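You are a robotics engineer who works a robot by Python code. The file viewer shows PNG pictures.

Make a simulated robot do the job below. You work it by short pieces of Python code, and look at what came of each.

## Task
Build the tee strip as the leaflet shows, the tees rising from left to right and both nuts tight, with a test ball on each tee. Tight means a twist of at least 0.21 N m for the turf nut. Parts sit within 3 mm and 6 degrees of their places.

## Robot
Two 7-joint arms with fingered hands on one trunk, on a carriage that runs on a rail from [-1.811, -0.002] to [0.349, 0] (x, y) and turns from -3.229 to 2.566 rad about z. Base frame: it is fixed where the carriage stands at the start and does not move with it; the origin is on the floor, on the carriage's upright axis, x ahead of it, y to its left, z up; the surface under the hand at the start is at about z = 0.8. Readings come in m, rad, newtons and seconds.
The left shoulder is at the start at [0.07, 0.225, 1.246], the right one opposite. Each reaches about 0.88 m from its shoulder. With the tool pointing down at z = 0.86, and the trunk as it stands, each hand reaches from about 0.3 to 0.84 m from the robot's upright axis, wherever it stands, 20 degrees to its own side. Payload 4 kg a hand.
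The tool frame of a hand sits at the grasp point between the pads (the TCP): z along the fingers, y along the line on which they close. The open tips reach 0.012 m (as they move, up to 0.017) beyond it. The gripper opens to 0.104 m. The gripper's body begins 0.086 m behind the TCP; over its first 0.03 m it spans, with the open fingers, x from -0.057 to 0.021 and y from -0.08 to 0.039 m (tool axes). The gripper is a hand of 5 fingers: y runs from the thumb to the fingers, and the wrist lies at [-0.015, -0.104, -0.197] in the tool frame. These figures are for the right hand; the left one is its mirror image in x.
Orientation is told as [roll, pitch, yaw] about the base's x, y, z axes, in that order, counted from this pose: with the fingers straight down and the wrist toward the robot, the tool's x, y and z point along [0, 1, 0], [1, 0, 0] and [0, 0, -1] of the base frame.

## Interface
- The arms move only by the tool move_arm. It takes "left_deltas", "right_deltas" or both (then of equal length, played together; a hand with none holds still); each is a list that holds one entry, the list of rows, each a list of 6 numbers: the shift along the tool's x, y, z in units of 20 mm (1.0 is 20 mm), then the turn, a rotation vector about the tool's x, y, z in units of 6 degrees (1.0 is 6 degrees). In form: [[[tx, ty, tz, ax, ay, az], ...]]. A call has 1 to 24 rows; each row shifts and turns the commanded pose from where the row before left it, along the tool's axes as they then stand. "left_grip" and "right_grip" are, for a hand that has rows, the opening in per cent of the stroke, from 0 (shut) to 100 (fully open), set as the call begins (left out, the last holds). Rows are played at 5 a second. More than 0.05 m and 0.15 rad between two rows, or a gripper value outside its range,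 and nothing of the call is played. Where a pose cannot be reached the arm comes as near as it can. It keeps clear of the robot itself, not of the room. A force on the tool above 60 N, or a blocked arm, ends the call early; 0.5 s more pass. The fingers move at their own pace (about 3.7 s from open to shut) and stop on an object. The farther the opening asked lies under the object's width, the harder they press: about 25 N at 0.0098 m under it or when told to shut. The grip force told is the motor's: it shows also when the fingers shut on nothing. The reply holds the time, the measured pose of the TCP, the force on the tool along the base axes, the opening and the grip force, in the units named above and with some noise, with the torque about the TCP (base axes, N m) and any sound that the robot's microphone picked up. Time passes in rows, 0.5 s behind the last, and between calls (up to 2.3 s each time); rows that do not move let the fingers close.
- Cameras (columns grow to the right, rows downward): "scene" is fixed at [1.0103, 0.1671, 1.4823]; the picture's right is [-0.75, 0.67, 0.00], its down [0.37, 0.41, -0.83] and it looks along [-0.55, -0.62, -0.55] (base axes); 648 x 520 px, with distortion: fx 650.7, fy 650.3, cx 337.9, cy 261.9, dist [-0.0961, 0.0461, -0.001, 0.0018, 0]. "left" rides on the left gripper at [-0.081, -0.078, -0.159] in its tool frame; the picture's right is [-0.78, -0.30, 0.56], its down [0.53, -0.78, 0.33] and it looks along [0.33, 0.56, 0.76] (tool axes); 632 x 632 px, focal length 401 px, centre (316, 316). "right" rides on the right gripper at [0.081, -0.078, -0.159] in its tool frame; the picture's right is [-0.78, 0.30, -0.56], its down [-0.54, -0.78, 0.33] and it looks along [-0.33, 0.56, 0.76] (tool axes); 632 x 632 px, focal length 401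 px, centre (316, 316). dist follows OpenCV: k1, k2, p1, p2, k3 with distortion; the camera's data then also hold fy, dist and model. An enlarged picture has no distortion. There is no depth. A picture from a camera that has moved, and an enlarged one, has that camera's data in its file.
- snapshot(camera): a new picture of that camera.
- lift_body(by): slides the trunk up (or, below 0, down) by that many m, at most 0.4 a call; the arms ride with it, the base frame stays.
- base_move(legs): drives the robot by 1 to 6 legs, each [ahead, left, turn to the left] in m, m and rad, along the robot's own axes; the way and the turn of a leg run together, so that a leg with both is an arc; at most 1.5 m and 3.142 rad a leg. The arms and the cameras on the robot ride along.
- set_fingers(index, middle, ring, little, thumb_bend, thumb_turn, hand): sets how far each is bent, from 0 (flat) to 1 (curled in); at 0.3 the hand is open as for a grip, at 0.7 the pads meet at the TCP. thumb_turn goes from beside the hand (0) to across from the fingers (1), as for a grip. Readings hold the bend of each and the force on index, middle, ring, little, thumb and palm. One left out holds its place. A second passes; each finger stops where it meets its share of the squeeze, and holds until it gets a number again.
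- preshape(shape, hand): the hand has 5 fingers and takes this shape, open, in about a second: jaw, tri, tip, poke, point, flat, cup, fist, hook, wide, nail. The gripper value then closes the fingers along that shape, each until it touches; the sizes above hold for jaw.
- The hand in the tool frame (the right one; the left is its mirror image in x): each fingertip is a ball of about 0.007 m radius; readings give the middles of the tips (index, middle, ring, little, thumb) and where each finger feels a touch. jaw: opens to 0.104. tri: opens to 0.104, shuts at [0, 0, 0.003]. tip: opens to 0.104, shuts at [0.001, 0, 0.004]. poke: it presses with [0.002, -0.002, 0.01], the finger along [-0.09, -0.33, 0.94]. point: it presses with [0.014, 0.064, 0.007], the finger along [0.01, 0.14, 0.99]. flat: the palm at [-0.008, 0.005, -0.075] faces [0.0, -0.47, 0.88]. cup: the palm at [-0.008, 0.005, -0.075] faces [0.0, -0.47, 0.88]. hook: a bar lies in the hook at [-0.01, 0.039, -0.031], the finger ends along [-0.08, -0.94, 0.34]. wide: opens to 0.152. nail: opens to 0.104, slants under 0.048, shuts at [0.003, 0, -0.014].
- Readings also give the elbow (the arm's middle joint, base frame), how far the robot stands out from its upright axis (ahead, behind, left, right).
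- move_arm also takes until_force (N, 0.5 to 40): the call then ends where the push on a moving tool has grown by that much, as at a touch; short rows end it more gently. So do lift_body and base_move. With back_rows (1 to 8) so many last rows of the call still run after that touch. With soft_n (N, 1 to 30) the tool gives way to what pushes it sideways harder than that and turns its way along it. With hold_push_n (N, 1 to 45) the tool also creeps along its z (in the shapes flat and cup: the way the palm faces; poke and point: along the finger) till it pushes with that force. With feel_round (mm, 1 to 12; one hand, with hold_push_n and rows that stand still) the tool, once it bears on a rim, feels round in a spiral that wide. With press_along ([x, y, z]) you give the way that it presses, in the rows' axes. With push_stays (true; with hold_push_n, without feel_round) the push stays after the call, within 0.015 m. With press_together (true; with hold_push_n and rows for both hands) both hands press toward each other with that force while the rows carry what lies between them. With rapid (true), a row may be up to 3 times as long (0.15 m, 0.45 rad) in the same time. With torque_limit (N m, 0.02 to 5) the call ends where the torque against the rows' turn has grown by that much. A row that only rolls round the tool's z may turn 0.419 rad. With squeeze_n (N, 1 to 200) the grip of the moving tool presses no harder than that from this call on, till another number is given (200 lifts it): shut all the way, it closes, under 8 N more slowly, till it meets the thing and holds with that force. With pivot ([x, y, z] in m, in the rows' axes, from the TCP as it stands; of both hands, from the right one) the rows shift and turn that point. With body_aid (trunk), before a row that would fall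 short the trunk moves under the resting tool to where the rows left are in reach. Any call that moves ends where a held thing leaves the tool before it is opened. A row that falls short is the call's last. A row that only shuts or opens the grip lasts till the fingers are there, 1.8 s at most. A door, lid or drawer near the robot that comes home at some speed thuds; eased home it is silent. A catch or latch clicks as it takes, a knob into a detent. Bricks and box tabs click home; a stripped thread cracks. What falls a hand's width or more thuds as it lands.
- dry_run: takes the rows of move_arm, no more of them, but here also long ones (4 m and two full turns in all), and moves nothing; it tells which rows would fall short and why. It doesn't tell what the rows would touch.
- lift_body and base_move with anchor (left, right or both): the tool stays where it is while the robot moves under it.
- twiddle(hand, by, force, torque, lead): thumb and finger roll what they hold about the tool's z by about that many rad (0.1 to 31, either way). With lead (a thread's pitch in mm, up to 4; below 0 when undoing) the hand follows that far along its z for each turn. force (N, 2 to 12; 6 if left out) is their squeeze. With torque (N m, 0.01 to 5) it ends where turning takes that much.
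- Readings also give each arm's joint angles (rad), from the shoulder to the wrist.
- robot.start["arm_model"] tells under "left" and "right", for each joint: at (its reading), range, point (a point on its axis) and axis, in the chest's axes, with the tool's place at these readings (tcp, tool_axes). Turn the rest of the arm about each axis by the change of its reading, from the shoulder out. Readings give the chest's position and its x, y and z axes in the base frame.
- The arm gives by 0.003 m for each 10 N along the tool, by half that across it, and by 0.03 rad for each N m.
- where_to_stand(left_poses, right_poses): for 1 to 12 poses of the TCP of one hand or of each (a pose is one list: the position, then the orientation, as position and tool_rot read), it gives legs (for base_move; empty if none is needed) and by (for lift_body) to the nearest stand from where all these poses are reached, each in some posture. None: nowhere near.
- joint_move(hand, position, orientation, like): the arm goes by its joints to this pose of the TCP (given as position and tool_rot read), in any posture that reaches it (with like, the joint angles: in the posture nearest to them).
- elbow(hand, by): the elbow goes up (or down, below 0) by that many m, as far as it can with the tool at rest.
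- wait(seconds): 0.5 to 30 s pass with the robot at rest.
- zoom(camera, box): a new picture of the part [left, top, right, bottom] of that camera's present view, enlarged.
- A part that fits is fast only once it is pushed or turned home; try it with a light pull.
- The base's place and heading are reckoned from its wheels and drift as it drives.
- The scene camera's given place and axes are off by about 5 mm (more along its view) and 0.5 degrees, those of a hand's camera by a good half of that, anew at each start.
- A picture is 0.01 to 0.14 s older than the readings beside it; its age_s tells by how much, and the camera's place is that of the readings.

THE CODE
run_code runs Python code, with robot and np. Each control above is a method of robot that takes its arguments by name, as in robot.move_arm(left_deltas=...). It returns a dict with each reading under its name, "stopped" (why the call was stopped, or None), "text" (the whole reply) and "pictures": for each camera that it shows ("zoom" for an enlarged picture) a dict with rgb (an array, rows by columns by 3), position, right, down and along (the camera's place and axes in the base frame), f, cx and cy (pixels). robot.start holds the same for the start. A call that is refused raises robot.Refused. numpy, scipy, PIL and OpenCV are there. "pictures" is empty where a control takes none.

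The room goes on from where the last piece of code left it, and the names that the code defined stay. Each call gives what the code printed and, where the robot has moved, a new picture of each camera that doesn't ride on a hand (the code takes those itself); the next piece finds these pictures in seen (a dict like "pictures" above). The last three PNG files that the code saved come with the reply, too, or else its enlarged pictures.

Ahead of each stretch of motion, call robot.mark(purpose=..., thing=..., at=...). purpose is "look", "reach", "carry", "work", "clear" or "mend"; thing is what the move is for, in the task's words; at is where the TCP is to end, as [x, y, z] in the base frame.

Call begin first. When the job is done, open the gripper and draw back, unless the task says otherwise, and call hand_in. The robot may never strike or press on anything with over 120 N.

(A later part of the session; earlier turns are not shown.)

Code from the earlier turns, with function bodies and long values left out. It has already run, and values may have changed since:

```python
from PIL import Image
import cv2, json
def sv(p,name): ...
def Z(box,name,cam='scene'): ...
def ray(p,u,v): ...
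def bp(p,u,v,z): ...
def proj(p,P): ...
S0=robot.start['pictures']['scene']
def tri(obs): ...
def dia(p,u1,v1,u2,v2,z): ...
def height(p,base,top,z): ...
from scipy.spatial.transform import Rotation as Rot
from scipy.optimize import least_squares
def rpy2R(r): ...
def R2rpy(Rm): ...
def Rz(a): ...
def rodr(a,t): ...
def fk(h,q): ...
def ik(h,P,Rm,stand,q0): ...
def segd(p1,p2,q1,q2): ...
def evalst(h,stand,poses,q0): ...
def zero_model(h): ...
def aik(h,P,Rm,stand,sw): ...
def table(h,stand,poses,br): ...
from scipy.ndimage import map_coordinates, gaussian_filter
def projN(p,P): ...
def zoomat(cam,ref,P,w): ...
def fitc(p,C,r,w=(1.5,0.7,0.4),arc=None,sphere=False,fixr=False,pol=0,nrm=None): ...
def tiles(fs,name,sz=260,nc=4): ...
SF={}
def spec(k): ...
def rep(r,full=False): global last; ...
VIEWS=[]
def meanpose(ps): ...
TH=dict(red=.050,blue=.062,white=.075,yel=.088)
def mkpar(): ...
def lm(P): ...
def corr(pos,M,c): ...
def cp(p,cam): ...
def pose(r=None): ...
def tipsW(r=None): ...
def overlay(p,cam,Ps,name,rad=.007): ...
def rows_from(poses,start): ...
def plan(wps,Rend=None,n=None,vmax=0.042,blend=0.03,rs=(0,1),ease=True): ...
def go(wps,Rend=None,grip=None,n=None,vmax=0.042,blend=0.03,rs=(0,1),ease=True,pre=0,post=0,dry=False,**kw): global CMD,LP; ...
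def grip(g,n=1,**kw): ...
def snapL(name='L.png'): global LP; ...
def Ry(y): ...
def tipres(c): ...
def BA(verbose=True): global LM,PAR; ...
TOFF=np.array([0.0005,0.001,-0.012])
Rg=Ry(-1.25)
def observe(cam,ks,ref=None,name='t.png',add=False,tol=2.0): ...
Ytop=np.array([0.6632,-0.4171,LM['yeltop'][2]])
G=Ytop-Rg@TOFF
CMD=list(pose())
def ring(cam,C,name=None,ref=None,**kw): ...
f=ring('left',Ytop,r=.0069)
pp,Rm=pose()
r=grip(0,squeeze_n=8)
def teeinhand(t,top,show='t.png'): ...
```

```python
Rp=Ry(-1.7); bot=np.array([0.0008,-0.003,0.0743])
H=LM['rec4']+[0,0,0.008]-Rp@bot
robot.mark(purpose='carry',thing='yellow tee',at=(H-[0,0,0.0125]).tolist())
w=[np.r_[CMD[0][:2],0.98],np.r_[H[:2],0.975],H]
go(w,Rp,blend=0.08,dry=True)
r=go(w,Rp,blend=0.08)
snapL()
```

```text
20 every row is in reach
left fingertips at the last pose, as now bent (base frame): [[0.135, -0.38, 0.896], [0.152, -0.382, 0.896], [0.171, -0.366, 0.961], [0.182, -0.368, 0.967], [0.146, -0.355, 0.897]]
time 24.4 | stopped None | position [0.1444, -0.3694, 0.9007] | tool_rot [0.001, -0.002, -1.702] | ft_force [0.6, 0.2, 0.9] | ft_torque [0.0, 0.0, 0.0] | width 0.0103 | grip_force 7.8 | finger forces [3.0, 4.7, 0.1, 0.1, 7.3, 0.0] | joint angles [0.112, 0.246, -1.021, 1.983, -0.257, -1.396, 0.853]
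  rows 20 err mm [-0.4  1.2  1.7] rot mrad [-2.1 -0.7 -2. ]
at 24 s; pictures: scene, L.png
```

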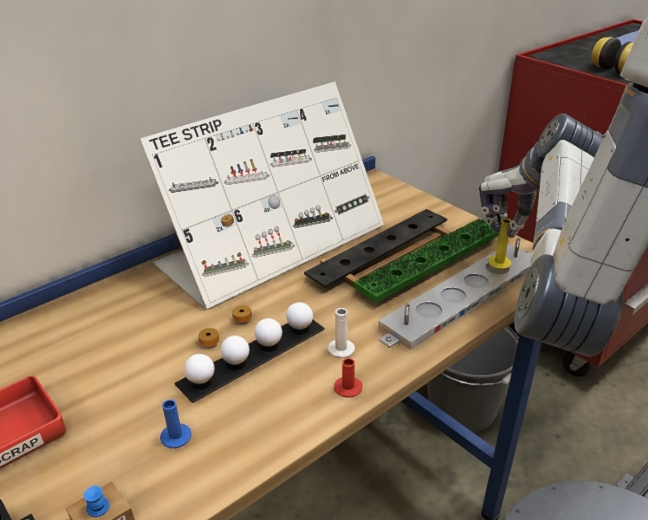

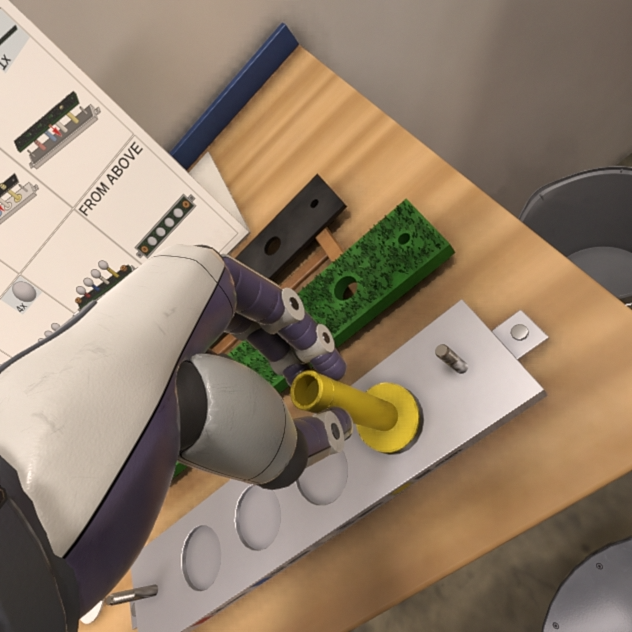

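```python
def prep(p):
    if '_im' not in p: p['_im']=gaussian_filter(np.sqrt(p['rgb'].astype(float)+4),(1,1,0))
    return p['_im']
def samp(p,uv,order=1):
    im=prep(p); sh=uv.shape[:-1]; uv=uv.reshape(-1,2)
    return np.stack([map_coordinates(im[...,c],[uv[:,1],uv[:,0]],order=order,mode='nearest') for c in range(3)],-1).reshape(*sh,3)
def coarse(p,P,N,rng=4,pol=0,d=0.00025,cap=1.5):
    """best image shift of the contour P (normals N); returns the px shift"""
    a=projN(p,P-N*d);b=projN(p,P+N*d); m=(a+b)/2; n=b-a; n*=(np.maximum(np.linalg.norm(n,axis=1),2.5)/np.linalg.norm(n,axis=1))[:,None]; a=m-n/2;b=m+n/2
    s=p['f']/((P.mean(0)-p['position'])@p['along'])/1000
    g=np.arange(-rng,rng+.01,0.2)*s; sh=np.stack(np.meshgrid(g,g),-1).reshape(-1,1,2)
    D=samp(p,b+sh)-samp(p,a+sh); sc=np.linalg.norm(D,axis=2) if pol==0 else pol*D.sum(2)/1.7
    return sh[np.tanh(sc/cap).mean(1).argmax(),0]
def circ(C,r,n=(0,0,1),m=60):
    n=np.array(n,float);n/=np.linalg.norm(n);e1=np.cross(n,[0.3,1,0.1]);e1/=np.linalg.norm(e1);e2=np.cross(n,e1);a=np.linspace(0,2*np.pi,m,endpoint=False)[:,None]
    D=np.cos(a)*e1+np.sin(a)*e2;return C+r*D,D
RAD=dict(top=.00693,ball=.02137,rec=.02175,nut=.00427,stud=.0030,hs=.00466,hl=.01002,fl=.021)
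def kind(k):
    if k.startswith('stud'):return 'stud'
    if k.endswith('top'):return 'top'
    if k.endswith('fl'):return 'fl'
    if k[1]=='h':return 'hs' if k[2] in '05' else 'hl'
    return k[:-1]
def findc(cam,C,kd,rng=3,fix=None,nrm=None):
    ref=LP if cam=='left' else S0; q=cp(ref,cam) if fix is None else fix(ref); H,W=ref['rgb'].shape[:2]
    u,v=proj(q,C); dep=(C-q['position'])@q['along']; r=RAD[kd]
    if dep<0.03 or not(8<u<W-8 and 8<v<H-8): return None
    p0=zoomat(cam,q,C,max(100 if cam=='left' else 80,3.4*r*q['f']/dep)); p=cp(p0,cam) if fix is None else fix(p0)
    P,N=circ(C,r,p['position']-C if kd=='ball' else ((0,0,1) if nrm is None else nrm))
    sh=coarse(p,P,N,rng,pol=1 if kd in('top','nut') else 0,cap=1.5 if kd in ('top','nut','ball') else 0.7)
    C1=bp(p,*(projN(p,C)[0]+sh),C[2])
    try: f=fitc(p,C1,r,w=(0.9,0.6) if kd=='rec' else (0.5,0.35),sphere=kd=='ball',nrm=nrm)
    except Exception: return None
    f['p0']=p0; f['ok']=f['res']<(0.1 if kd=='rec' else 0.06) and abs(f['r']-r)<0.00012+0.008*r and f['n']>100
    return f
def observe(cam,ks,name='t.png',add=False,rng=3):
    F={};A={}
    for k in ks:
        f=findc(cam,LM[k],kind(k),rng)
        if f is None: continue
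        print(k,((f['C']-LM[k])*1000).round(1)[:2],round(f['r']*2000,2),round(f['res'],2),'ok' if f['ok'] else 'NO',end='; ')
        f['p']=f['p0'];A[k]=f
        if f['ok']:F[k]=f
    print()
    if name and A: tiles(A,name,150,7)
    if add and len(F)>2: VIEWS.append((cam,1,F))
    return F
def localize(ks,name='t.png',add=False):
    """pose error of the present left view from fixed landmarks"""
    global VC
    F=observe('left',ks,name,add); pos,M=corr(*meanpose([LP]),PAR['left']); ks=list(F)
    d=np.array([np.r_[(F[k]['uv']-[F[k]['p']['cx'],F[k]['p']['cy']])/F[k]['p']['f'],1] for k in ks]); d/=np.linalg.norm(d,axis=1)[:,None]
    def f(c):
        p_,M_=corr(pos,M,c);q=(np.array([LM[k] for k in ks])-p_)@M_; e=q-d*np.sum(q*d,1)[:,None]
        return np.r_[e.ravel()/0.00012,c/np.r_[[.0012]*3,[.003]*3]]
    so=least_squares(f,np.zeros(6),x_scale=1e-3,loss='soft_l1',f_scale=2);VC=so.x
    print('localized on',len(ks),'res',(np.linalg.norm(so.fun[:-6].reshape(-1,3),axis=1)*.12).round(2),'tcp true-read mm',((tpose()[0]-pose()[0])*1000).round(1),'rot',(Rot.from_matrix(tpose()[1]@pose()[1].T).as_rotvec()*1000).round(1))
def fixL(p):
    pos,M=corr(*corr(*meanpose([p]),PAR['left']),VC);q=dict(p);q.update(position=pos,right=M[:,0],down=M[:,1],along=M[:,2]);return q
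def tpose():
    a,A=corr(*meanpose([LP]),PAR['left']);b,B=corr(a,A,VC);p,Rm=pose();D=B@A.T
    return b+D@(p-a),D@Rm
localize(['rec1','rec2','studRtop','gh4','gh5','bh4','bh5'],add=True)
# model fit of a body of revolution / any contour in several pictures
def modelfit(model,x0,pics,sig,ws=(1.2,0.6,0.35,0.35),name='m.png'):
    x=np.array(x0,float)
    for w in ws:
        obs=[]
        for p in pics:
            P,N,pol=model(x,p); uv=projN(p,P); t=projN(p,P+N*1e-4)-uv; n=t/np.linalg.norm(t,axis=1)[:,None]; sc=p['f']/((P-p['position'])@p['along'])/1000
            s=np.linspace(-w,w,41); U=uv[:,None]+n[:,None]*(s[None,:]*np.maximum(sc,5)[:,None])[...,None]
            G=np.gradient(samp(p,U,3),axis=1); g=np.where(pol[:,None]==0,np.linalg.norm(G,axis=2),pol[:,None]*G.sum(2)); k=g.argmax(1); E=U[np.arange(len(k)),k]
            H,W=p['rgb'].shape[:2]; ok=(k>0)&(k<40)&(E[:,0]>2)&(E[:,0]<W-3)&(E[:,1]>2)&(E[:,1]<H-3)
            obs.append((p,E,n,sc,ok))
        def f(y): return np.concatenate([(np.sum((projN(p,model(y,p)[0])-E)*n,1)/sc)[ok] for p,E,n,sc,ok in obs]+[(y-x0)/sig*0.1])
        so=least_squares(f,x,x_scale=1e-3,loss='cauchy',f_scale=w*0.3);x=so.x
    if name:
        T=[]
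        for p in pics:
            im=p['rgb'].copy()
            for c in projN(p,model(x,p)[0])[::2]: cv2.circle(im,(int(round(c[0])),int(round(c[1]))),1,(255,0,255),-1)
            T.append(cv2.resize(im,(int(im.shape[1]*520/im.shape[0]),520),interpolation=cv2.INTER_AREA))
        Image.fromarray(np.hstack(T)).save(name)
    return x,np.median(abs(so.fun))
def revframe(x,p,h=0):
    B=x[:3];ax=np.array([x[3],x[4],1.]);ax/=np.linalg.norm(ax);v=p['position']-B;e1=v-ax*(v@ax);dh=np.linalg.norm(e1);e1/=dh;return B,ax,e1,np.cross(ax,e1),dh
def ringpts(p,B,ax,e1,e2,r,z,angs):
    a=np.radians(angs)[:,None];D=np.cos(a)*e1+np.sin(a)*e2;P=B+ax*z+r*D;N=np.cross(np.cross(ax,D),p['position']-P);N*=np.sign(np.sum(N*D,1)+1e-9)[:,None]/np.linalg.norm(N,axis=1)[:,None]
    return P,N
def sidepts(p,B,ax,e1,e2,dh,r,zs):
    a=np.arccos(min(r/dh,0.99));P=[];N=[]
    for s in (1,-1):
        D=np.cos(a)*e1+s*np.sin(a)*e2;P.append(B+zs[:,None]*ax+r*D);N.append(np.tile(D,(len(zs),1)))
    return np.vstack(P),np.vstack(N)
def teemodel(t):
    def m(x,p):
        B,ax,e1,e2,dh=revframe(x,p)
        parts=[(*ringpts(p,B,ax,e1,e2,.00693,TH[t],np.arange(0,360,6.)),1),
               (*ringpts(p,B,ax,e1,e2,.0209,.0036,np.r_[np.arange(92,146,3.),np.arange(215,270,3.)]),0),
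               (*ringpts(p,B,ax,e1,e2,.0209,.0004,np.arange(-84,85,4.)),0),
               (*sidepts(p,B,ax,e1,e2,dh,.009,np.linspace(.02,TH[t]-.003,20)),0)]
        return np.vstack([a for a,_,_ in parts]),np.vstack([a for _,a,_ in parts]),np.concatenate([[c]*len(a) for a,_,c in parts])
    return m
def zoomfit(cam,Ps,pad=0.03):
    q=fixL(LP) if cam=='left' else cp(S0,'scene'); uv=np.array([proj(q,P) for P in Ps]); dep=min((P-q['position'])@q['along'] for P in Ps)
    H,W=q['rgb'].shape[:2]; ex=np.ptp(uv,axis=0)+2*pad*q['f']/dep; w=max(ex[0],ex[1]*W/H,80); c=(uv.max(0)+uv.min(0))/2; h=w*H/W
    l=float(np.clip(c[0]-w/2,0,W-w)); t=float(np.clip(c[1]-h/2,0,H-h))
    p=robot.zoom(camera=cam,box=[l,t,l+w,t+h])['pictures']['zoom']
    return fixL(p) if cam=='left' else cp(p,'scene')
def fittee(t,B0,tilt=(0,0),cams=('left','scene'),sz=.001):
    pics=[zoomfit(c,[B0,B0+[0,0,TH[t]]],0.024) for c in cams]
    x,res=modelfit(teemodel(t),np.r_[B0,tilt],pics,np.array([.005,.005,sz,.1,.1]),ws=(2,1.2,0.6,0.35,0.35))
    pp,Rm=tpose(); print(t,'bottom',x[:3],'tilt deg',np.degrees(x[3:]).round(2),'res %.2f'%res,'bottom in tool',Rm.T@(x[:3]-pp))
    return x
pp,Rm=tpose(); x=fittee('yel',pp+Rm@bot); print('to recess mm',(LM['rec4']-x[:3])*1000)
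x_=fittee('yel',pp+Rm@bot,cams=('left',)); x=fittee('yel',x[:3],x[3:])
```

```text
rec1 [ 1.9 -0.8] 43.54 0.09 ok; rec2 [ 1.7 -0.7] 43.59 0.09 ok; studRtop [ 1.  -0.5] 6.07 0.02 ok; gh4 [ 1.  -0.8] 20.2 0.03 ok; gh5 [ 0.9 -0.8] 9.44 0.01 ok; bh4 [ 1.2 -1.2] 20.18 0.04 ok; bh5 [ 1.  -1.1] 9.38 0.02 ok; 
localized on 7 res [0.02 0.02 0.03 0.01 0.04 0.03 0.02] tcp true-read mm [-0.9  0.3 -0.6] rot [0.5 1.4 0.5]
yel bottom [ 0.1446 -0.3665  0.8261] tilt deg [-0.01  0.16] res 0.06 bottom in tool [ 0.0008 -0.0028  0.074 ]
to recess mm [ 1.4217 -1.204  -9.4108]
yel bottom [ 0.1453 -0.3674  0.8262] tilt deg [-0.46  0.76] res 0.05 bottom in tool [ 0.0015 -0.0021  0.0739]
yel bottom [ 0.1446 -0.3665  0.8261] tilt deg [-0.01  0.15] res 0.06 bottom in tool [ 0.0008 -0.0028  0.074 ]
at 24 s; pictures: t.png, m.png
```

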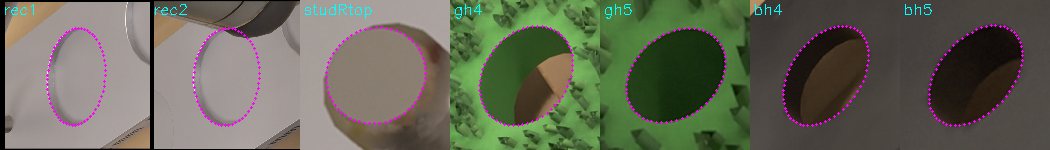

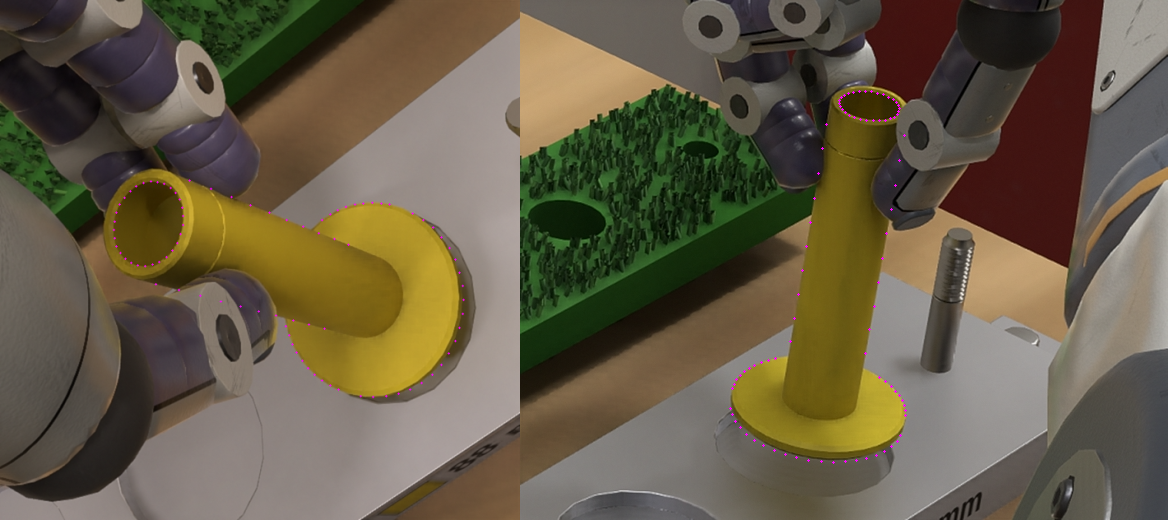

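```python
TP=[.021,.0035,.0012]
def teemodel(t):
    def m(x,p):
        B,ax,e1,e2,dh=revframe(x,p); rf,z1,z0=TP if len(x)==5 else x[5:8]
        parts=[(*ringpts(p,B,ax,e1,e2,.00693,TH[t],np.arange(0,360,6.)),1),
               (*ringpts(p,B,ax,e1,e2,rf,z1,np.r_[np.arange(92,146,3.),np.arange(215,270,3.)]),0),
               (*ringpts(p,B,ax,e1,e2,rf,z0,np.arange(-84,85,4.)),0),
               (*sidepts(p,B,ax,e1,e2,dh,.009,np.linspace(.02,TH[t]-.003,20)),0)]
        return np.vstack([a for a,_,_ in parts]),np.vstack([a for _,a,_ in parts]),np.concatenate([[c]*len(a) for a,_,c in parts])
    return m
pics=[zoomfit(c,[x[:3],x[:3]+[0,0,.088]],0.024) for c in ('left','scene')]
y,res=modelfit(teemodel('yel'),np.r_[x,TP],pics,np.array([.005,.005,.005,.1,.1,.002,.002,.002]),ws=(1.2,0.6,0.35,0.35));print((y*1000).round(2),res)
pics=[zoomfit(c,[x[:3]],0.027) for c in ('left','scene')]
Image.fromarray(np.hstack([pics[0]['rgb'][56:576],pics[1]['rgb']])).save('a.png')
for t in ('red','blue'):
    B=LM[t+'top']-[0,0,TH[t]]; p=zoomfit('scene',[B,B+[0,0,TH[t]]],0.024)
    y2,res=modelfit(teemodel(t),np.r_[B,0,0,TP],[p],np.array([.005,.005,.00001,1e-5,1e-5,.002,.002,.002]),ws=(1.2,0.6,0.35,0.35),name='b.png');print((y2*1000).round(2),res)
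```

```text
[ 144.59 -366.52  826.14   -0.12    3.21   20.82    3.53    1.04] 0.05224938042377574
[ 542.   -334.77  800.45   -0.      0.     20.86    3.73    0.43] 0.03474580367455882
[ 779.37 -418.95  800.45   -0.      0.     20.85    3.69    0.43] 0.018811914844597412
at 24 s; pictures: m.png, a.png, b.png
```

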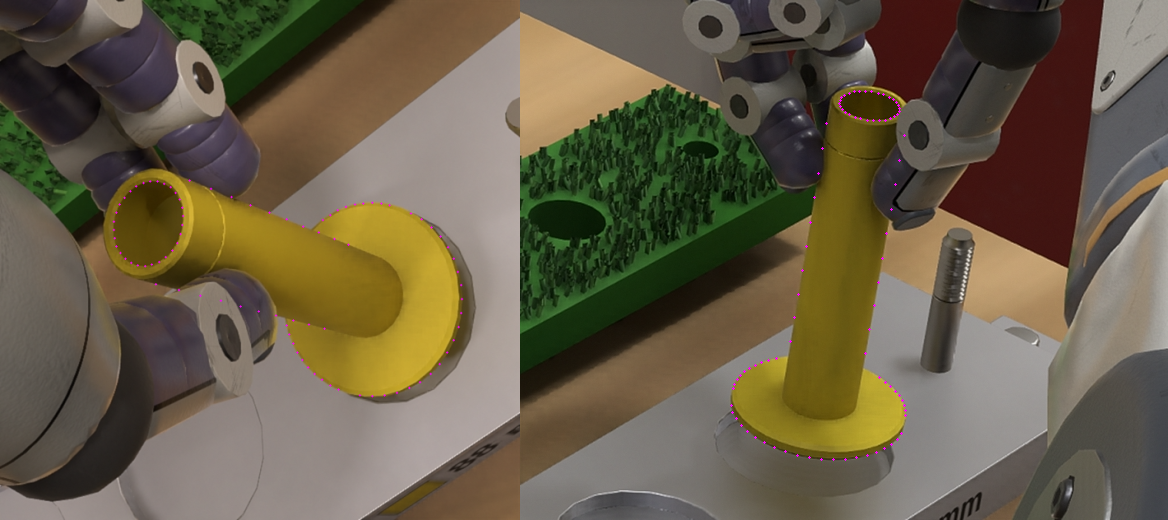

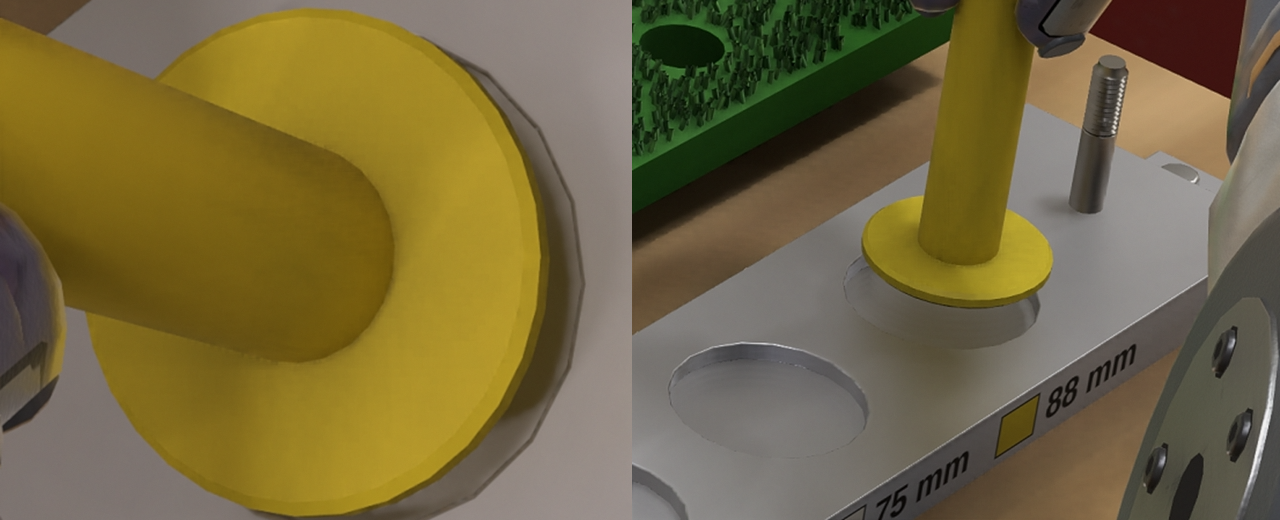

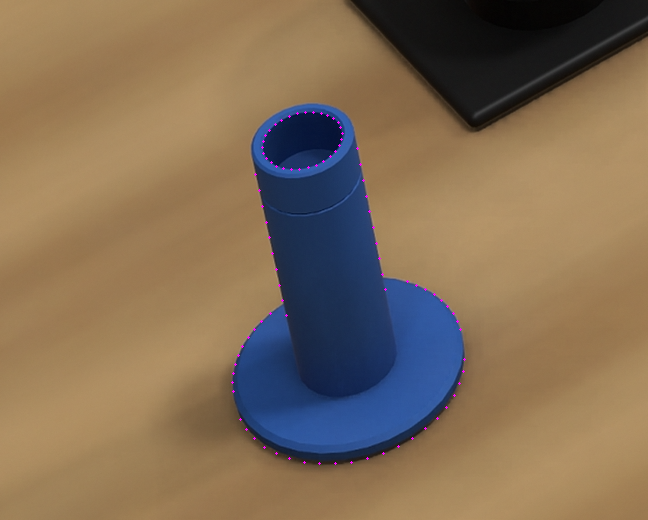

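```python
TP=[.02085,.0037,.0005]
def rel(d,n=3,**kw): return go([CMD[0]+np.array(d)],n=n,**kw)
r=rel([0.0012,-0.0007,-0.006],n=3)
snapL(None); localize(['rec1','rec2','studRtop','gh4','gh5','bh4','bh5'],name=None)
pp,Rm=tpose(); x=fittee('yel',pp+Rm@bot); print('to recess mm',(LM['rec4']-x[:3])*1000)
```

```text
time 25.3 | stopped None | position [0.1466, -0.37, 0.8954] | tool_rot [0.001, -0.002, -1.702] | ft_force [-0.6, 0.5, -0.5] | ft_torque [0.01, 0.02, -0.01] | width 0.0103 | grip_force 7.5 | finger forces [2.9, 4.6, 0.0, 0.1, 7.2, 0.1] | joint angles [0.12, 0.257, -1.033, 1.969, -0.255, -1.381, 0.873]
  rows 3 err mm [0.6 1.3 2.4] rot mrad [-2.1 -0.7 -2. ]
rec1 [-0.4  0.1] 43.25 0.09 ok; rec2 [-0.2  0.1] 43.31 0.11 NO; studRtop [0.1 0.2] 6.04 0.02 ok; gh4 [-0.1  0.3] 20.1 0.02 ok; gh5 [-0.   0.3] 9.4 0.01 ok; bh4 [-0.2  0.5] 20.05 0.04 ok; bh5 [-0.1  0.5] 9.34 0.02 ok; 
localized on 6 res [0.01 0.03 0.01 0.04 0.02 0.01] tcp true-read mm [-0.1 -0.   0.3] rot [-0.4 -0.7  0.4]
yel bottom [ 0.1454 -0.3669  0.8207] tilt deg [0.01 0.24] res 0.07 bottom in tool [-0.0016 -0.0031  0.0749]
to recess mm [ 0.573  -0.7833 -4.0446]
at 25 s; pictures: scene, m.png
```

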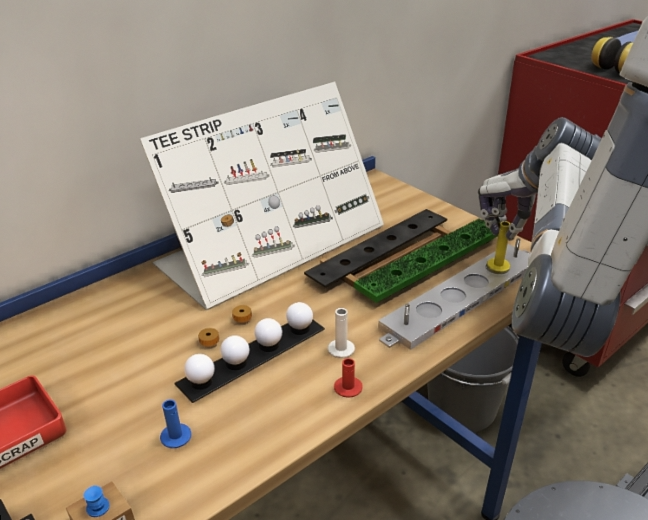

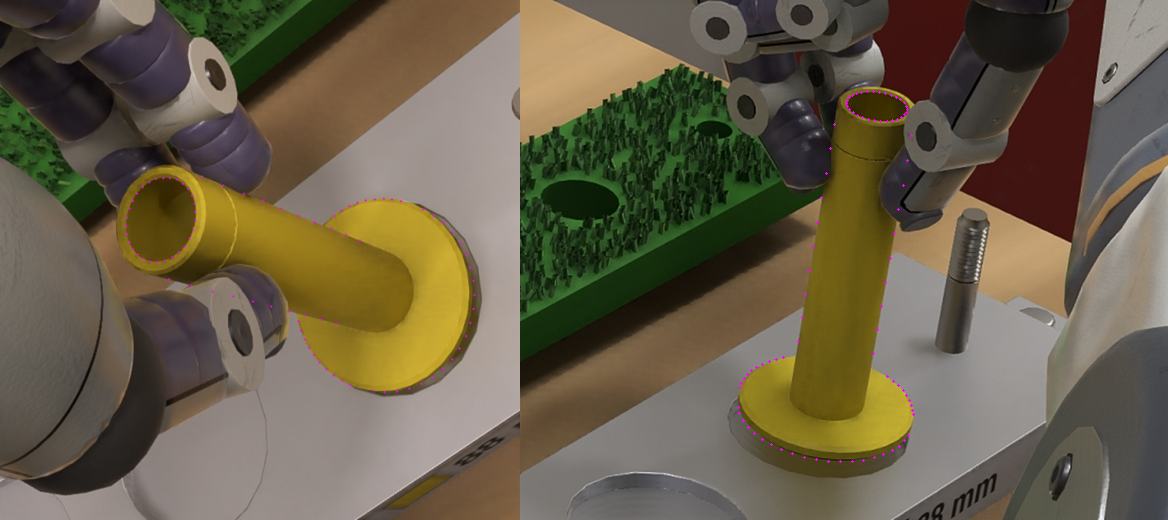

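```python
def caminfo(p):
    pos,M=meanpose([p]);pp,Rm=pose();return (Rm.T@(pos-pp)*1000).round(1),(Rm.T@M).round(4)[:,2],pos,p['age_s']
print(caminfo(LP))
for i in range(2):
    r=robot.snapshot(camera='left');print(r['text'],r['taken'],caminfo(r['pictures']['left']))
snapL(None); localize(['rec1','rec2','studRtop','gh4','gh5','bh4','bh5'],name=None)
print(fixL(LP)['position'])
pp,Rm=tpose(); x=fittee('yel',x[:3]); print('to recess mm',(LM['rec4']-x[:3])*1000)
for (cam,_,F),(pp,rp) in zip(VIEWS[2:],[([0.1435,-0.6264,1.2039],[-0.001,-0.001,-1.491]),([0.6458,-0.3611,0.9594],[0.005,-0.003,-1.152]),([0.6533,-0.3568,0.8784],[0.003,0.001,-1.249]),([0.662,-0.4188,0.8748],[0.003,0.001,-1.249]),([0.1444,-0.3694,0.9007],[0.001,-0.002,-1.702])]):
    pos,M=meanpose([f['p'] for f in F.values()]);Rm=rpy2R(rp);print((Rm.T@(pos-pp)*1000).round(1),(Rm.T@M).round(4).T.ravel())
```

```text
(array([ -83. ,  -78.9, -159.1]), array([0.3342, 0.556 , 0.761 ]), array([ 0.0745, -0.2806,  1.0543]), 0.049)
taken  (array([ -83. ,  -78.9, -159.1]), array([0.3342, 0.556 , 0.761 ]), array([ 0.0745, -0.2806,  1.0543]), 0.049)
taken  (array([ -83. ,  -78.9, -159.1]), array([0.3342, 0.556 , 0.761 ]), array([ 0.0745, -0.2806,  1.0543]), 0.049)
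rec1 [-0.4  0.1] 43.25 0.09 ok; rec2 [-0.1  0.1] 43.29 0.12 NO; studRtop [0.1 0.2] 6.04 0.02 ok; gh4 [-0.1  0.3] 20.1 0.02 ok; gh5 [-0.   0.3] 9.4 0.01 ok; bh4 [-0.2  0.5] 20.05 0.04 ok; bh5 [-0.1  0.5] 9.34 0.02 ok; 
localized on 6 res [0.01 0.03 0.01 0.04 0.02 0.01] tcp true-read mm [-0.1 -0.   0.3] rot [-0.4 -0.7  0.5]
[ 0.0743 -0.2798  1.0557]
yel bottom [ 0.1454 -0.3669  0.8208] tilt deg [0.01 0.25] res 0.07 bottom in tool [-0.0016 -0.0031  0.0749]
to recess mm [ 0.5744 -0.7895 -4.0725]
[ -81.9  -79.  -160.7] [-0.7753 -0.2961  0.5578  0.535  -0.7774  0.3309  0.3356  0.555   0.7611]
[ -80.7  -77.7 -159.9] [-0.7774 -0.2971  0.5544  0.5348 -0.7762  0.3339  0.3312  0.5561  0.7623]
[ -81.6  -78.2 -158.3] [-0.7768 -0.2961  0.5559  0.5349 -0.7761  0.334   0.3325  0.5568  0.7612]
[ -81.   -77.5 -160.5] [-0.7773 -0.297   0.5546  0.5352 -0.7756  0.3347  0.3307  0.557   0.7618]
[ -81.4  -78.6 -160.2] [-0.7753 -0.2956  0.5581  0.5348 -0.7773  0.3313  0.3359  0.5554  0.7607]
at 25 s; pictures: m.png
```

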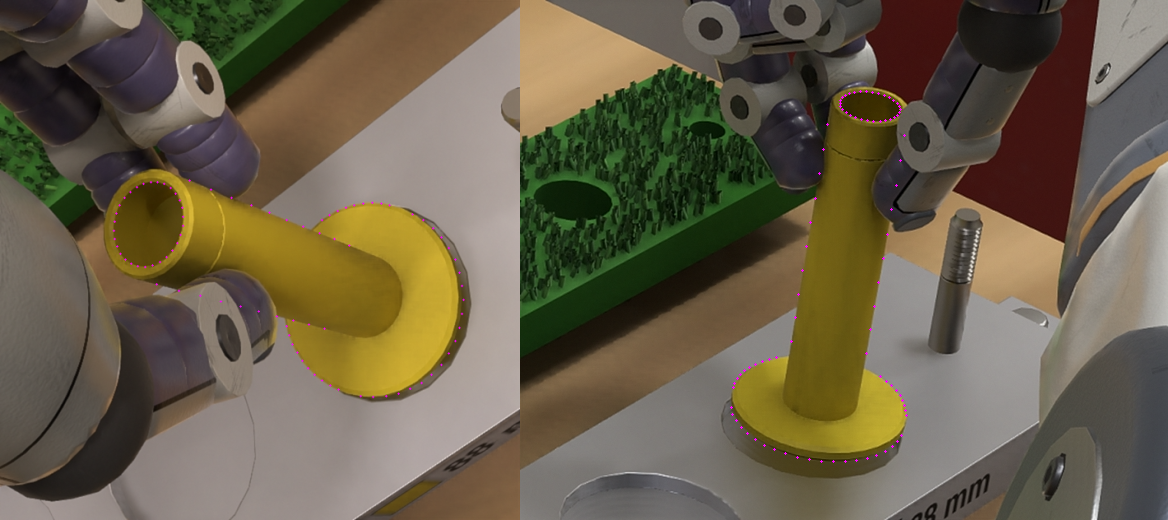

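```python
MT=np.array([-0.0812,-0.0782,-0.1594]); U_,_,Vt_=np.linalg.svd(np.array([[-0.7764,-0.2964,0.5562],[0.535,-0.7765,0.333],[0.3332,0.556,0.7614]]).T); MR=U_@Vt_
def tpose():
    q=fixL(LP); mt,mr=corr(MT,MR,PAR['left']); B=np.c_[q['right'],q['down'],q['along']]; Rm=B@mr.T
    return q['position']-Rm@mt,Rm
r=go([CMD[0]+[0.0007,-0.0009,-0.0025],CMD[0]+[0.0007,-0.0009,-0.0088]],n=5,until_force=3)
snapL(None); localize(['rec1','rec2','studRtop','gh4','gh5','bh4','bh5'],name=None,add=True)
pp,Rm=tpose(); print('true-CMD',(pp-CMD[0])*1000); x=fittee('yel',pp+Rm@bot); print('to recess mm',(LM['rec4']-x[:3])*1000)
```

```text
time 26.8 | stopped stopped in row 5 (left hand): the force on the tool changed by as much as was asked; the commanded pose now lies on the row's line, as far along as the tool got | position [0.1456, -0.3712, 0.89] | tool_rot [-0.001, -0.002, -1.702] | ft_force [-0.7, 0.5, 0.8] | ft_torque [-0.01, -0.01, 0.01] | width 0.0103 | grip_force 7.5 | finger forces [3.1, 4.7, 0.0, 0.0, 7.5, 0.1] | joint angles [0.119, 0.258, -1.03, 1.955, -0.255, -1.365, 0.874]
  rows 5 err mm [-1.1  1.   5.8] rot mrad [-1.9  1.3 -2. ]
rec1 [0.2 0.4] 43.43 0.1 ok; rec2 [0.1 0.4] 43.51 0.09 ok; studRtop [-0.3  0.4] 6.06 0.02 ok; gh4 [-0.2  0.4] 20.14 0.03 ok; gh5 [-0.3  0.4] 9.42 0.01 ok; bh4 [-0.2  0.6] 20.06 0.03 ok; bh5 [-0.2  0.6] 9.36 0.02 ok; 
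localized on 7 res [0.01 0.03 0.01 0.01 0.04 0.02 0.02] tcp true-read mm [0.4 0.6 0.8] rot [-0.2 -2.3  1.8]
true-CMD [-0.7804  1.5529  6.5797]
yel bottom [ 0.1467 -0.3695  0.8161] tilt deg [0.02 1.12] res 0.06 bottom in tool [ 0.0005 -0.0014  0.0747]
to recess mm [-0.6625  1.7489  0.5831]
at 27 s; pictures: scene, m.png
```

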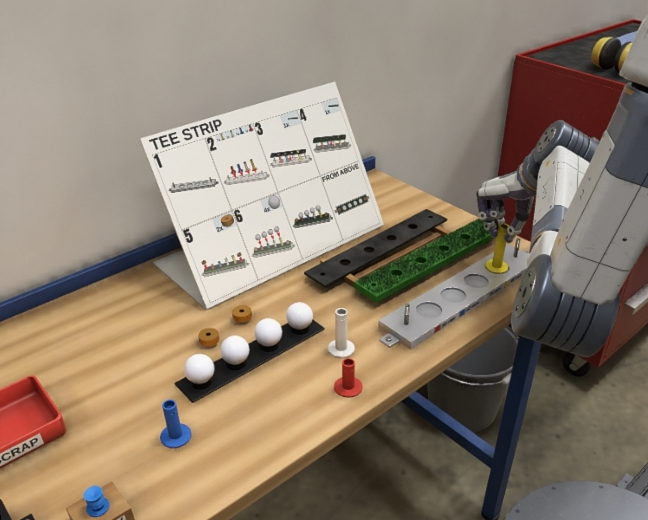

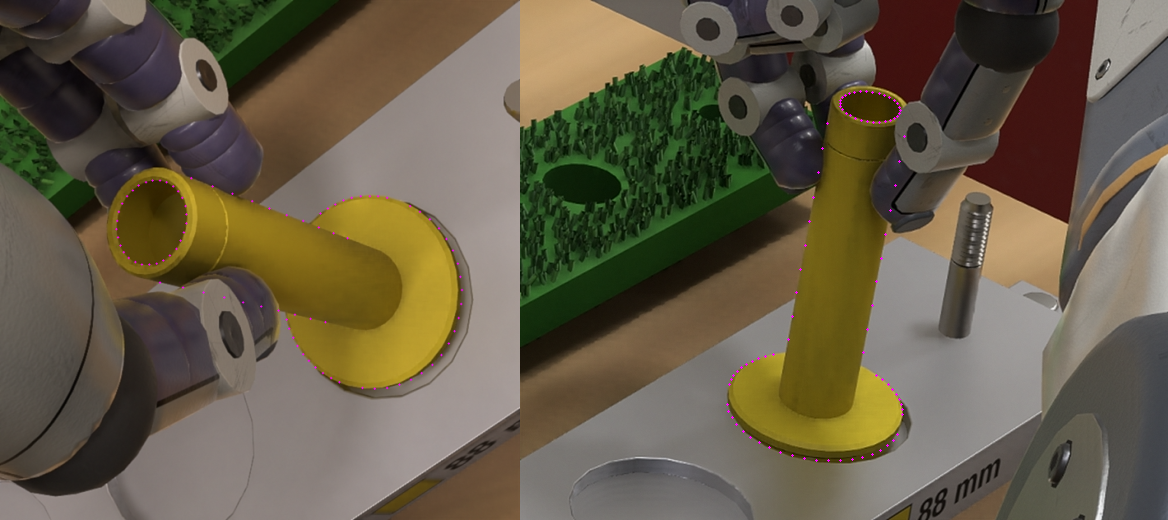

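```python
CMD[0][2]=0.8895
c=CMD[0].copy()
robot.mark(purpose='carry',thing='yellow tee',at=(c+[-0.0007,0.0012,-0.004]).tolist())
def play(ps,grip=None,**kw):
    global CMD
    ps=[(np.array(p,float),CMD[1] if Q is None else Q) for p,Q in ps]
    if grip is not None: kw['left_grip']=grip
    r=rep(robot.move_arm(left_deltas=[rows_from(ps,CMD)],**kw)); CMD=list(ps[-1])
    p,Rm=pose(r); print('  rows',len(ps),'err mm',((p-CMD[0])*1000).round(1),'rot mrad',(Rot.from_matrix(Rm@CMD[1].T).as_rotvec()*1000).round(1))
    return r
r=play([(c+np.array(d)/1000,None) for d in ([-.35,1,0],[-.7,1.9,-.2],[-.7,1.9,-1.4],[-.7,1.6,-2.8],[-.7,1.2,-4.2])],until_force=3)
snapL(None); localize(['rec1','rec2','studRtop','gh4','gh5','bh4','bh5'],name=None,add=True)
pp,Rm=tpose(); print('true-CMD',(pp-CMD[0])*1000); x=fittee('yel',pp+Rm@[0.0005,-0.002,0.0747]); print('to recess mm',(LM['rec4']-x[:3])*1000)
```

```text
time 28.3 | stopped stopped in row 5 (left hand): the force on the tool changed by as much as was asked; the commanded pose now lies on the row's line, as far along as the tool got | position [0.1454, -0.3695, 0.8893] | tool_rot [-0.001, -0.002, -1.702] | ft_force [1.5, 0.1, 1.0] | ft_torque [-0.03, -0.03, 0.01] | width 0.009 | grip_force 8.1 | finger forces [2.7, 4.5, 0.1, 0.0, 7.3, 0.1] | joint angles [0.115, 0.255, -1.033, 1.957, -0.26, -1.365, 0.874]
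  rows 5 err mm [-0.6  1.5  4. ] rot mrad [-1.9  1.3 -2. ]
rec1 [-0.4  0.6] 43.17 0.09 ok; rec2 [-0.1  0.7] 43.23 0.06 ok; studRtop [0.7 1.1] 6.02 0.02 ok; gh4 [0.3 1.6] 20.03 0.03 ok; gh5 [0.6 1.6] 9.37 0.01 ok; bh4 [-0.1  2.1] 19.97 0.03 ok; bh5 [0.2 2.2] 9.3 0.01 ok; 
localized on 7 res [0.03 0.03 0.03 0.02 0.03 0.01 0.02] tcp true-read mm [-0.7  0.3  1.4] rot [-0.9 -2.5  1.8]
true-CMD [-1.3827  1.7472  5.3717]
yel bottom [ 0.1463 -0.3696  0.8159] tilt deg [-1.14  2.1 ] res 0.07 bottom in tool [ 0.0016 -0.0001  0.0748]
to recess mm [-0.3171  1.8691  0.8055]
at 28 s; pictures: scene, m.png
```

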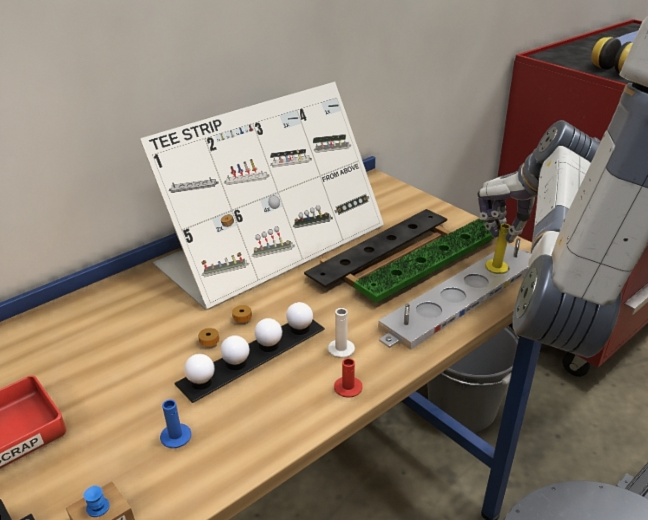

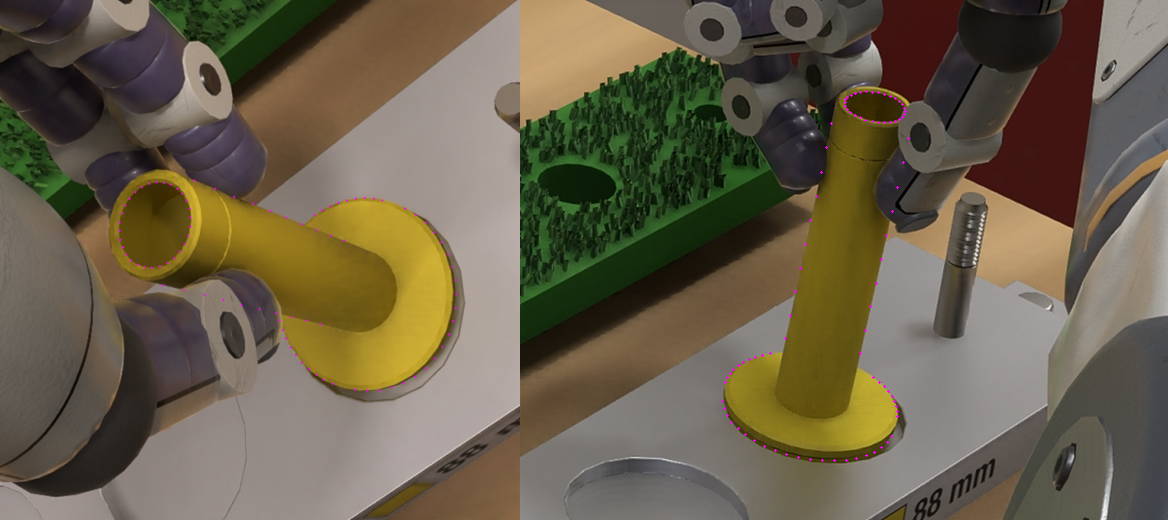

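```python
CMD[0][2]=0.8890; CMD[0][1]+=0.0004
c=CMD[0].copy()
robot.mark(purpose='mend',thing='yellow tee',at=(c+[-0.0004,0.0018,-0.004]).tolist())
r=play([(c+np.array(d)/1000,None) for d in ([0,0,1.4],[-.2,.9,1.6],[-.4,1.8,1.5])])
def look(t,rec,lms,b,tilt=(0,0),add=False,cams=('left','scene')):
    snapL(None); localize(lms,name=None,add=add)
    pp,Rm=tpose(); print('true-CMD',((pp-CMD[0])*1000).round(1)); x=fittee(t,pp+Rm@b,tilt,cams=cams); print('to recess mm',((LM[rec]-x[:3])*1000).round(2)); return x,Rm.T@(x[:3]-pp)
LMS=['rec1','rec2','studRtop','gh4','gh5','bh4','bh5']
x,bot=look('yel','rec4',LMS,np.array([0.0012,-0.001,0.0748]),x[3:]*.7)
```

```text
time 29.2 | stopped None | position [0.1449, -0.3688, 0.8924] | tool_rot [-0.001, -0.002, -1.702] | ft_force [0.6, 0.2, -0.1] | ft_torque [-0.02, 0.02, 0.0] | width 0.0086 | grip_force 8.1 | finger forces [2.7, 4.2, 0.0, 0.0, 7.2, 0.1] | joint angles [0.113, 0.257, -1.033, 1.967, -0.26, -1.374, 0.873]
  rows 3 err mm [-0.7 -0.   1.9] rot mrad [-1.9  1.3 -2. ]
rec1 [0.2 0. ] 43.44 0.09 ok; rec2 [0.1 0.1] 43.5 0.08 ok; studRtop [-0.2  0.2] 6.05 0.02 ok; gh4 [-0.2  0.3] 20.12 0.03 ok; gh5 [-0.2  0.3] 9.4 0.01 ok; bh4 [-0.2  0.4] 20.06 0.05 ok; bh5 [-0.2  0.5] 9.34 0.02 ok; 
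localized on 7 res [0.01 0.02 0.01 0.02 0.03 0.03 0.02] tcp true-read mm [-0.3  1.3  1.1] rot [-0.7 -2.1  1.9]
true-CMD [-1.1  1.3  3. ]
yel bottom [ 0.1449 -0.3661  0.8184] tilt deg [-0.11  0.54] res 0.06 bottom in tool [ 0.     -0.0016  0.0751]
to recess mm [ 1.16 -1.62 -1.74]
at 29 s; pictures: scene, m.png
```

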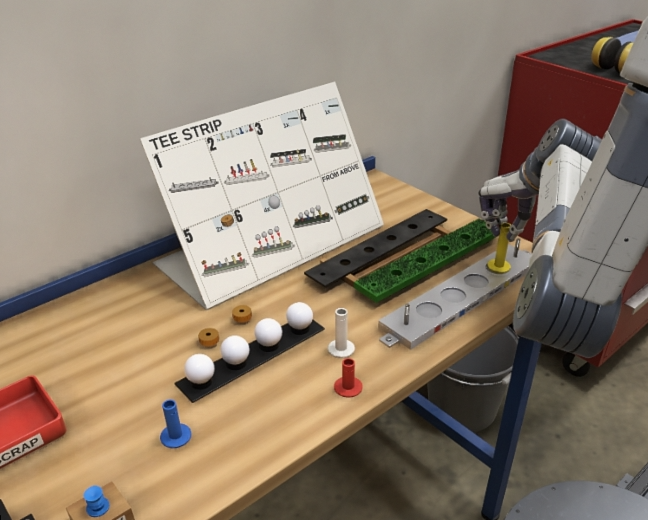

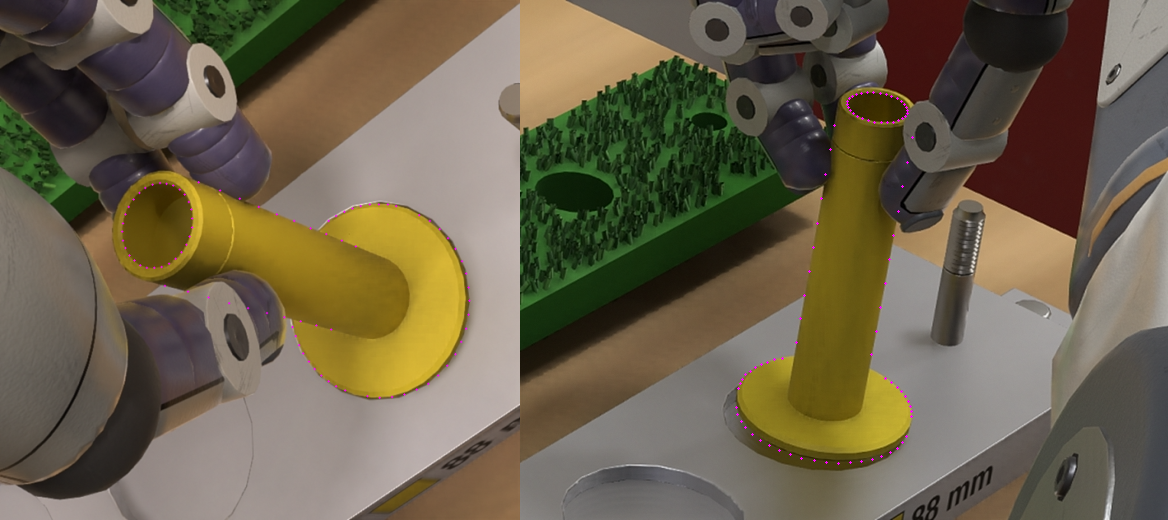

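```python
c=CMD[0].copy()
r=play([(c+np.array(d)/1000,None) for d in ([.6,-.9,-.4],[1.0,-1.5,-.7])])
x,bot=look('yel','rec4',LMS,bot,x[3:])
e=LM['rec4']-x[:3]
if np.linalg.norm(e[:2])<0.00045:
    c=CMD[0].copy(); d=np.r_[e[:2]*.5,e[2]-0.0044]
    r=play([(c+d*s,None) for s in (.25,.5,.75,1)],until_force=3)
    x,bot=look('yel','rec4',LMS,bot,x[3:])
```

```text
time 29.9 | stopped None | position [0.1465, -0.3699, 0.8905] | tool_rot [0.001, -0.002, -1.702] | ft_force [-0.5, 0.2, -0.5] | ft_torque [0.0, 0.01, 0.01] | width 0.0086 | grip_force 7.9 | finger forces [2.8, 4.2, 0.1, 0.0, 7.2, 0.0] | joint angles [0.115, 0.257, -1.03, 1.96, -0.257, -1.368, 0.871]
  rows 2 err mm [-0.1  0.4  0.7] rot mrad [-2.1 -0.7 -2. ]
rec1 [-1.4  0.6] 43.13 0.09 ok; rec2 [-1.   0.5] 43.17 0.09 ok; studRtop [-0.2  0.6] 6.02 0.02 ok; gh4 [-0.3  1.1] 20.04 0.03 ok; gh5 [-0.1  1. ] 9.37 0.01 ok; bh4 [-0.5  1.6] 19.98 0.03 ok; bh5 [-0.2  1.5] 9.31 0.02 ok; 
localized on 7 res [0.02 0.05 0.03 0.01 0.03 0.02 0.02] tcp true-read mm [-0.7  0.4  1.6] rot [ 0.1 -0.9  1.8]
true-CMD [-0.8  0.8  2.3]
yel bottom [ 0.1462 -0.368   0.817 ] tilt deg [-0.16  0.51] res 0.06 bottom in tool [ 0.     -0.0017  0.0751]
to recess mm [-0.18  0.31 -0.31]
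time 31.1 | stopped None | position [0.1461, -0.3709, 0.8869] | tool_rot [0.001, -0.002, -1.7] | ft_force [-0.4, 0.4, 0.9] | ft_torque [0.02, 0.05, -0.02] | width 0.0086 | grip_force 7.9 | finger forces [2.8, 4.2, 0.0, 0.0, 7.3, 0.0] | joint angles [0.113, 0.257, -1.03, 1.946, -0.26, -1.354, 0.876]
  rows 4 err mm [-0.5 -0.8  1.8] rot mrad [-2.1 -0.7  0. ]
rec1 [0.3 0.1] 43.41 0.09 ok; rec2 [0.2 0.1] 43.48 0.08 ok; studRtop [-0.   0.2] 6.06 0.03 ok; gh4 [-0.   0.1] 20.14 0.02 ok; gh5 [-0.1  0.1] 9.42 0.01 ok; bh4 [-0.   0.1] 20.09 0.03 ok; bh5 [-0.   0.1] 9.37 0.01 ok; 
localized on 7 res [0.03 0.02 0.02 0.02 0.03 0.02 0.03] tcp true-read mm [-0.5  0.9  0.5] rot [-0.1 -0.7  0. ]
true-CMD [-0.9  0.1  2.3]
yel bottom [ 0.146  -0.3686  0.8126] tilt deg [-0.24  0.63] res 0.10 bottom in tool [ 0.0001 -0.0016  0.0748]
to recess mm [0.   0.9  4.07]
at 31 s; pictures: scene, m.png
```

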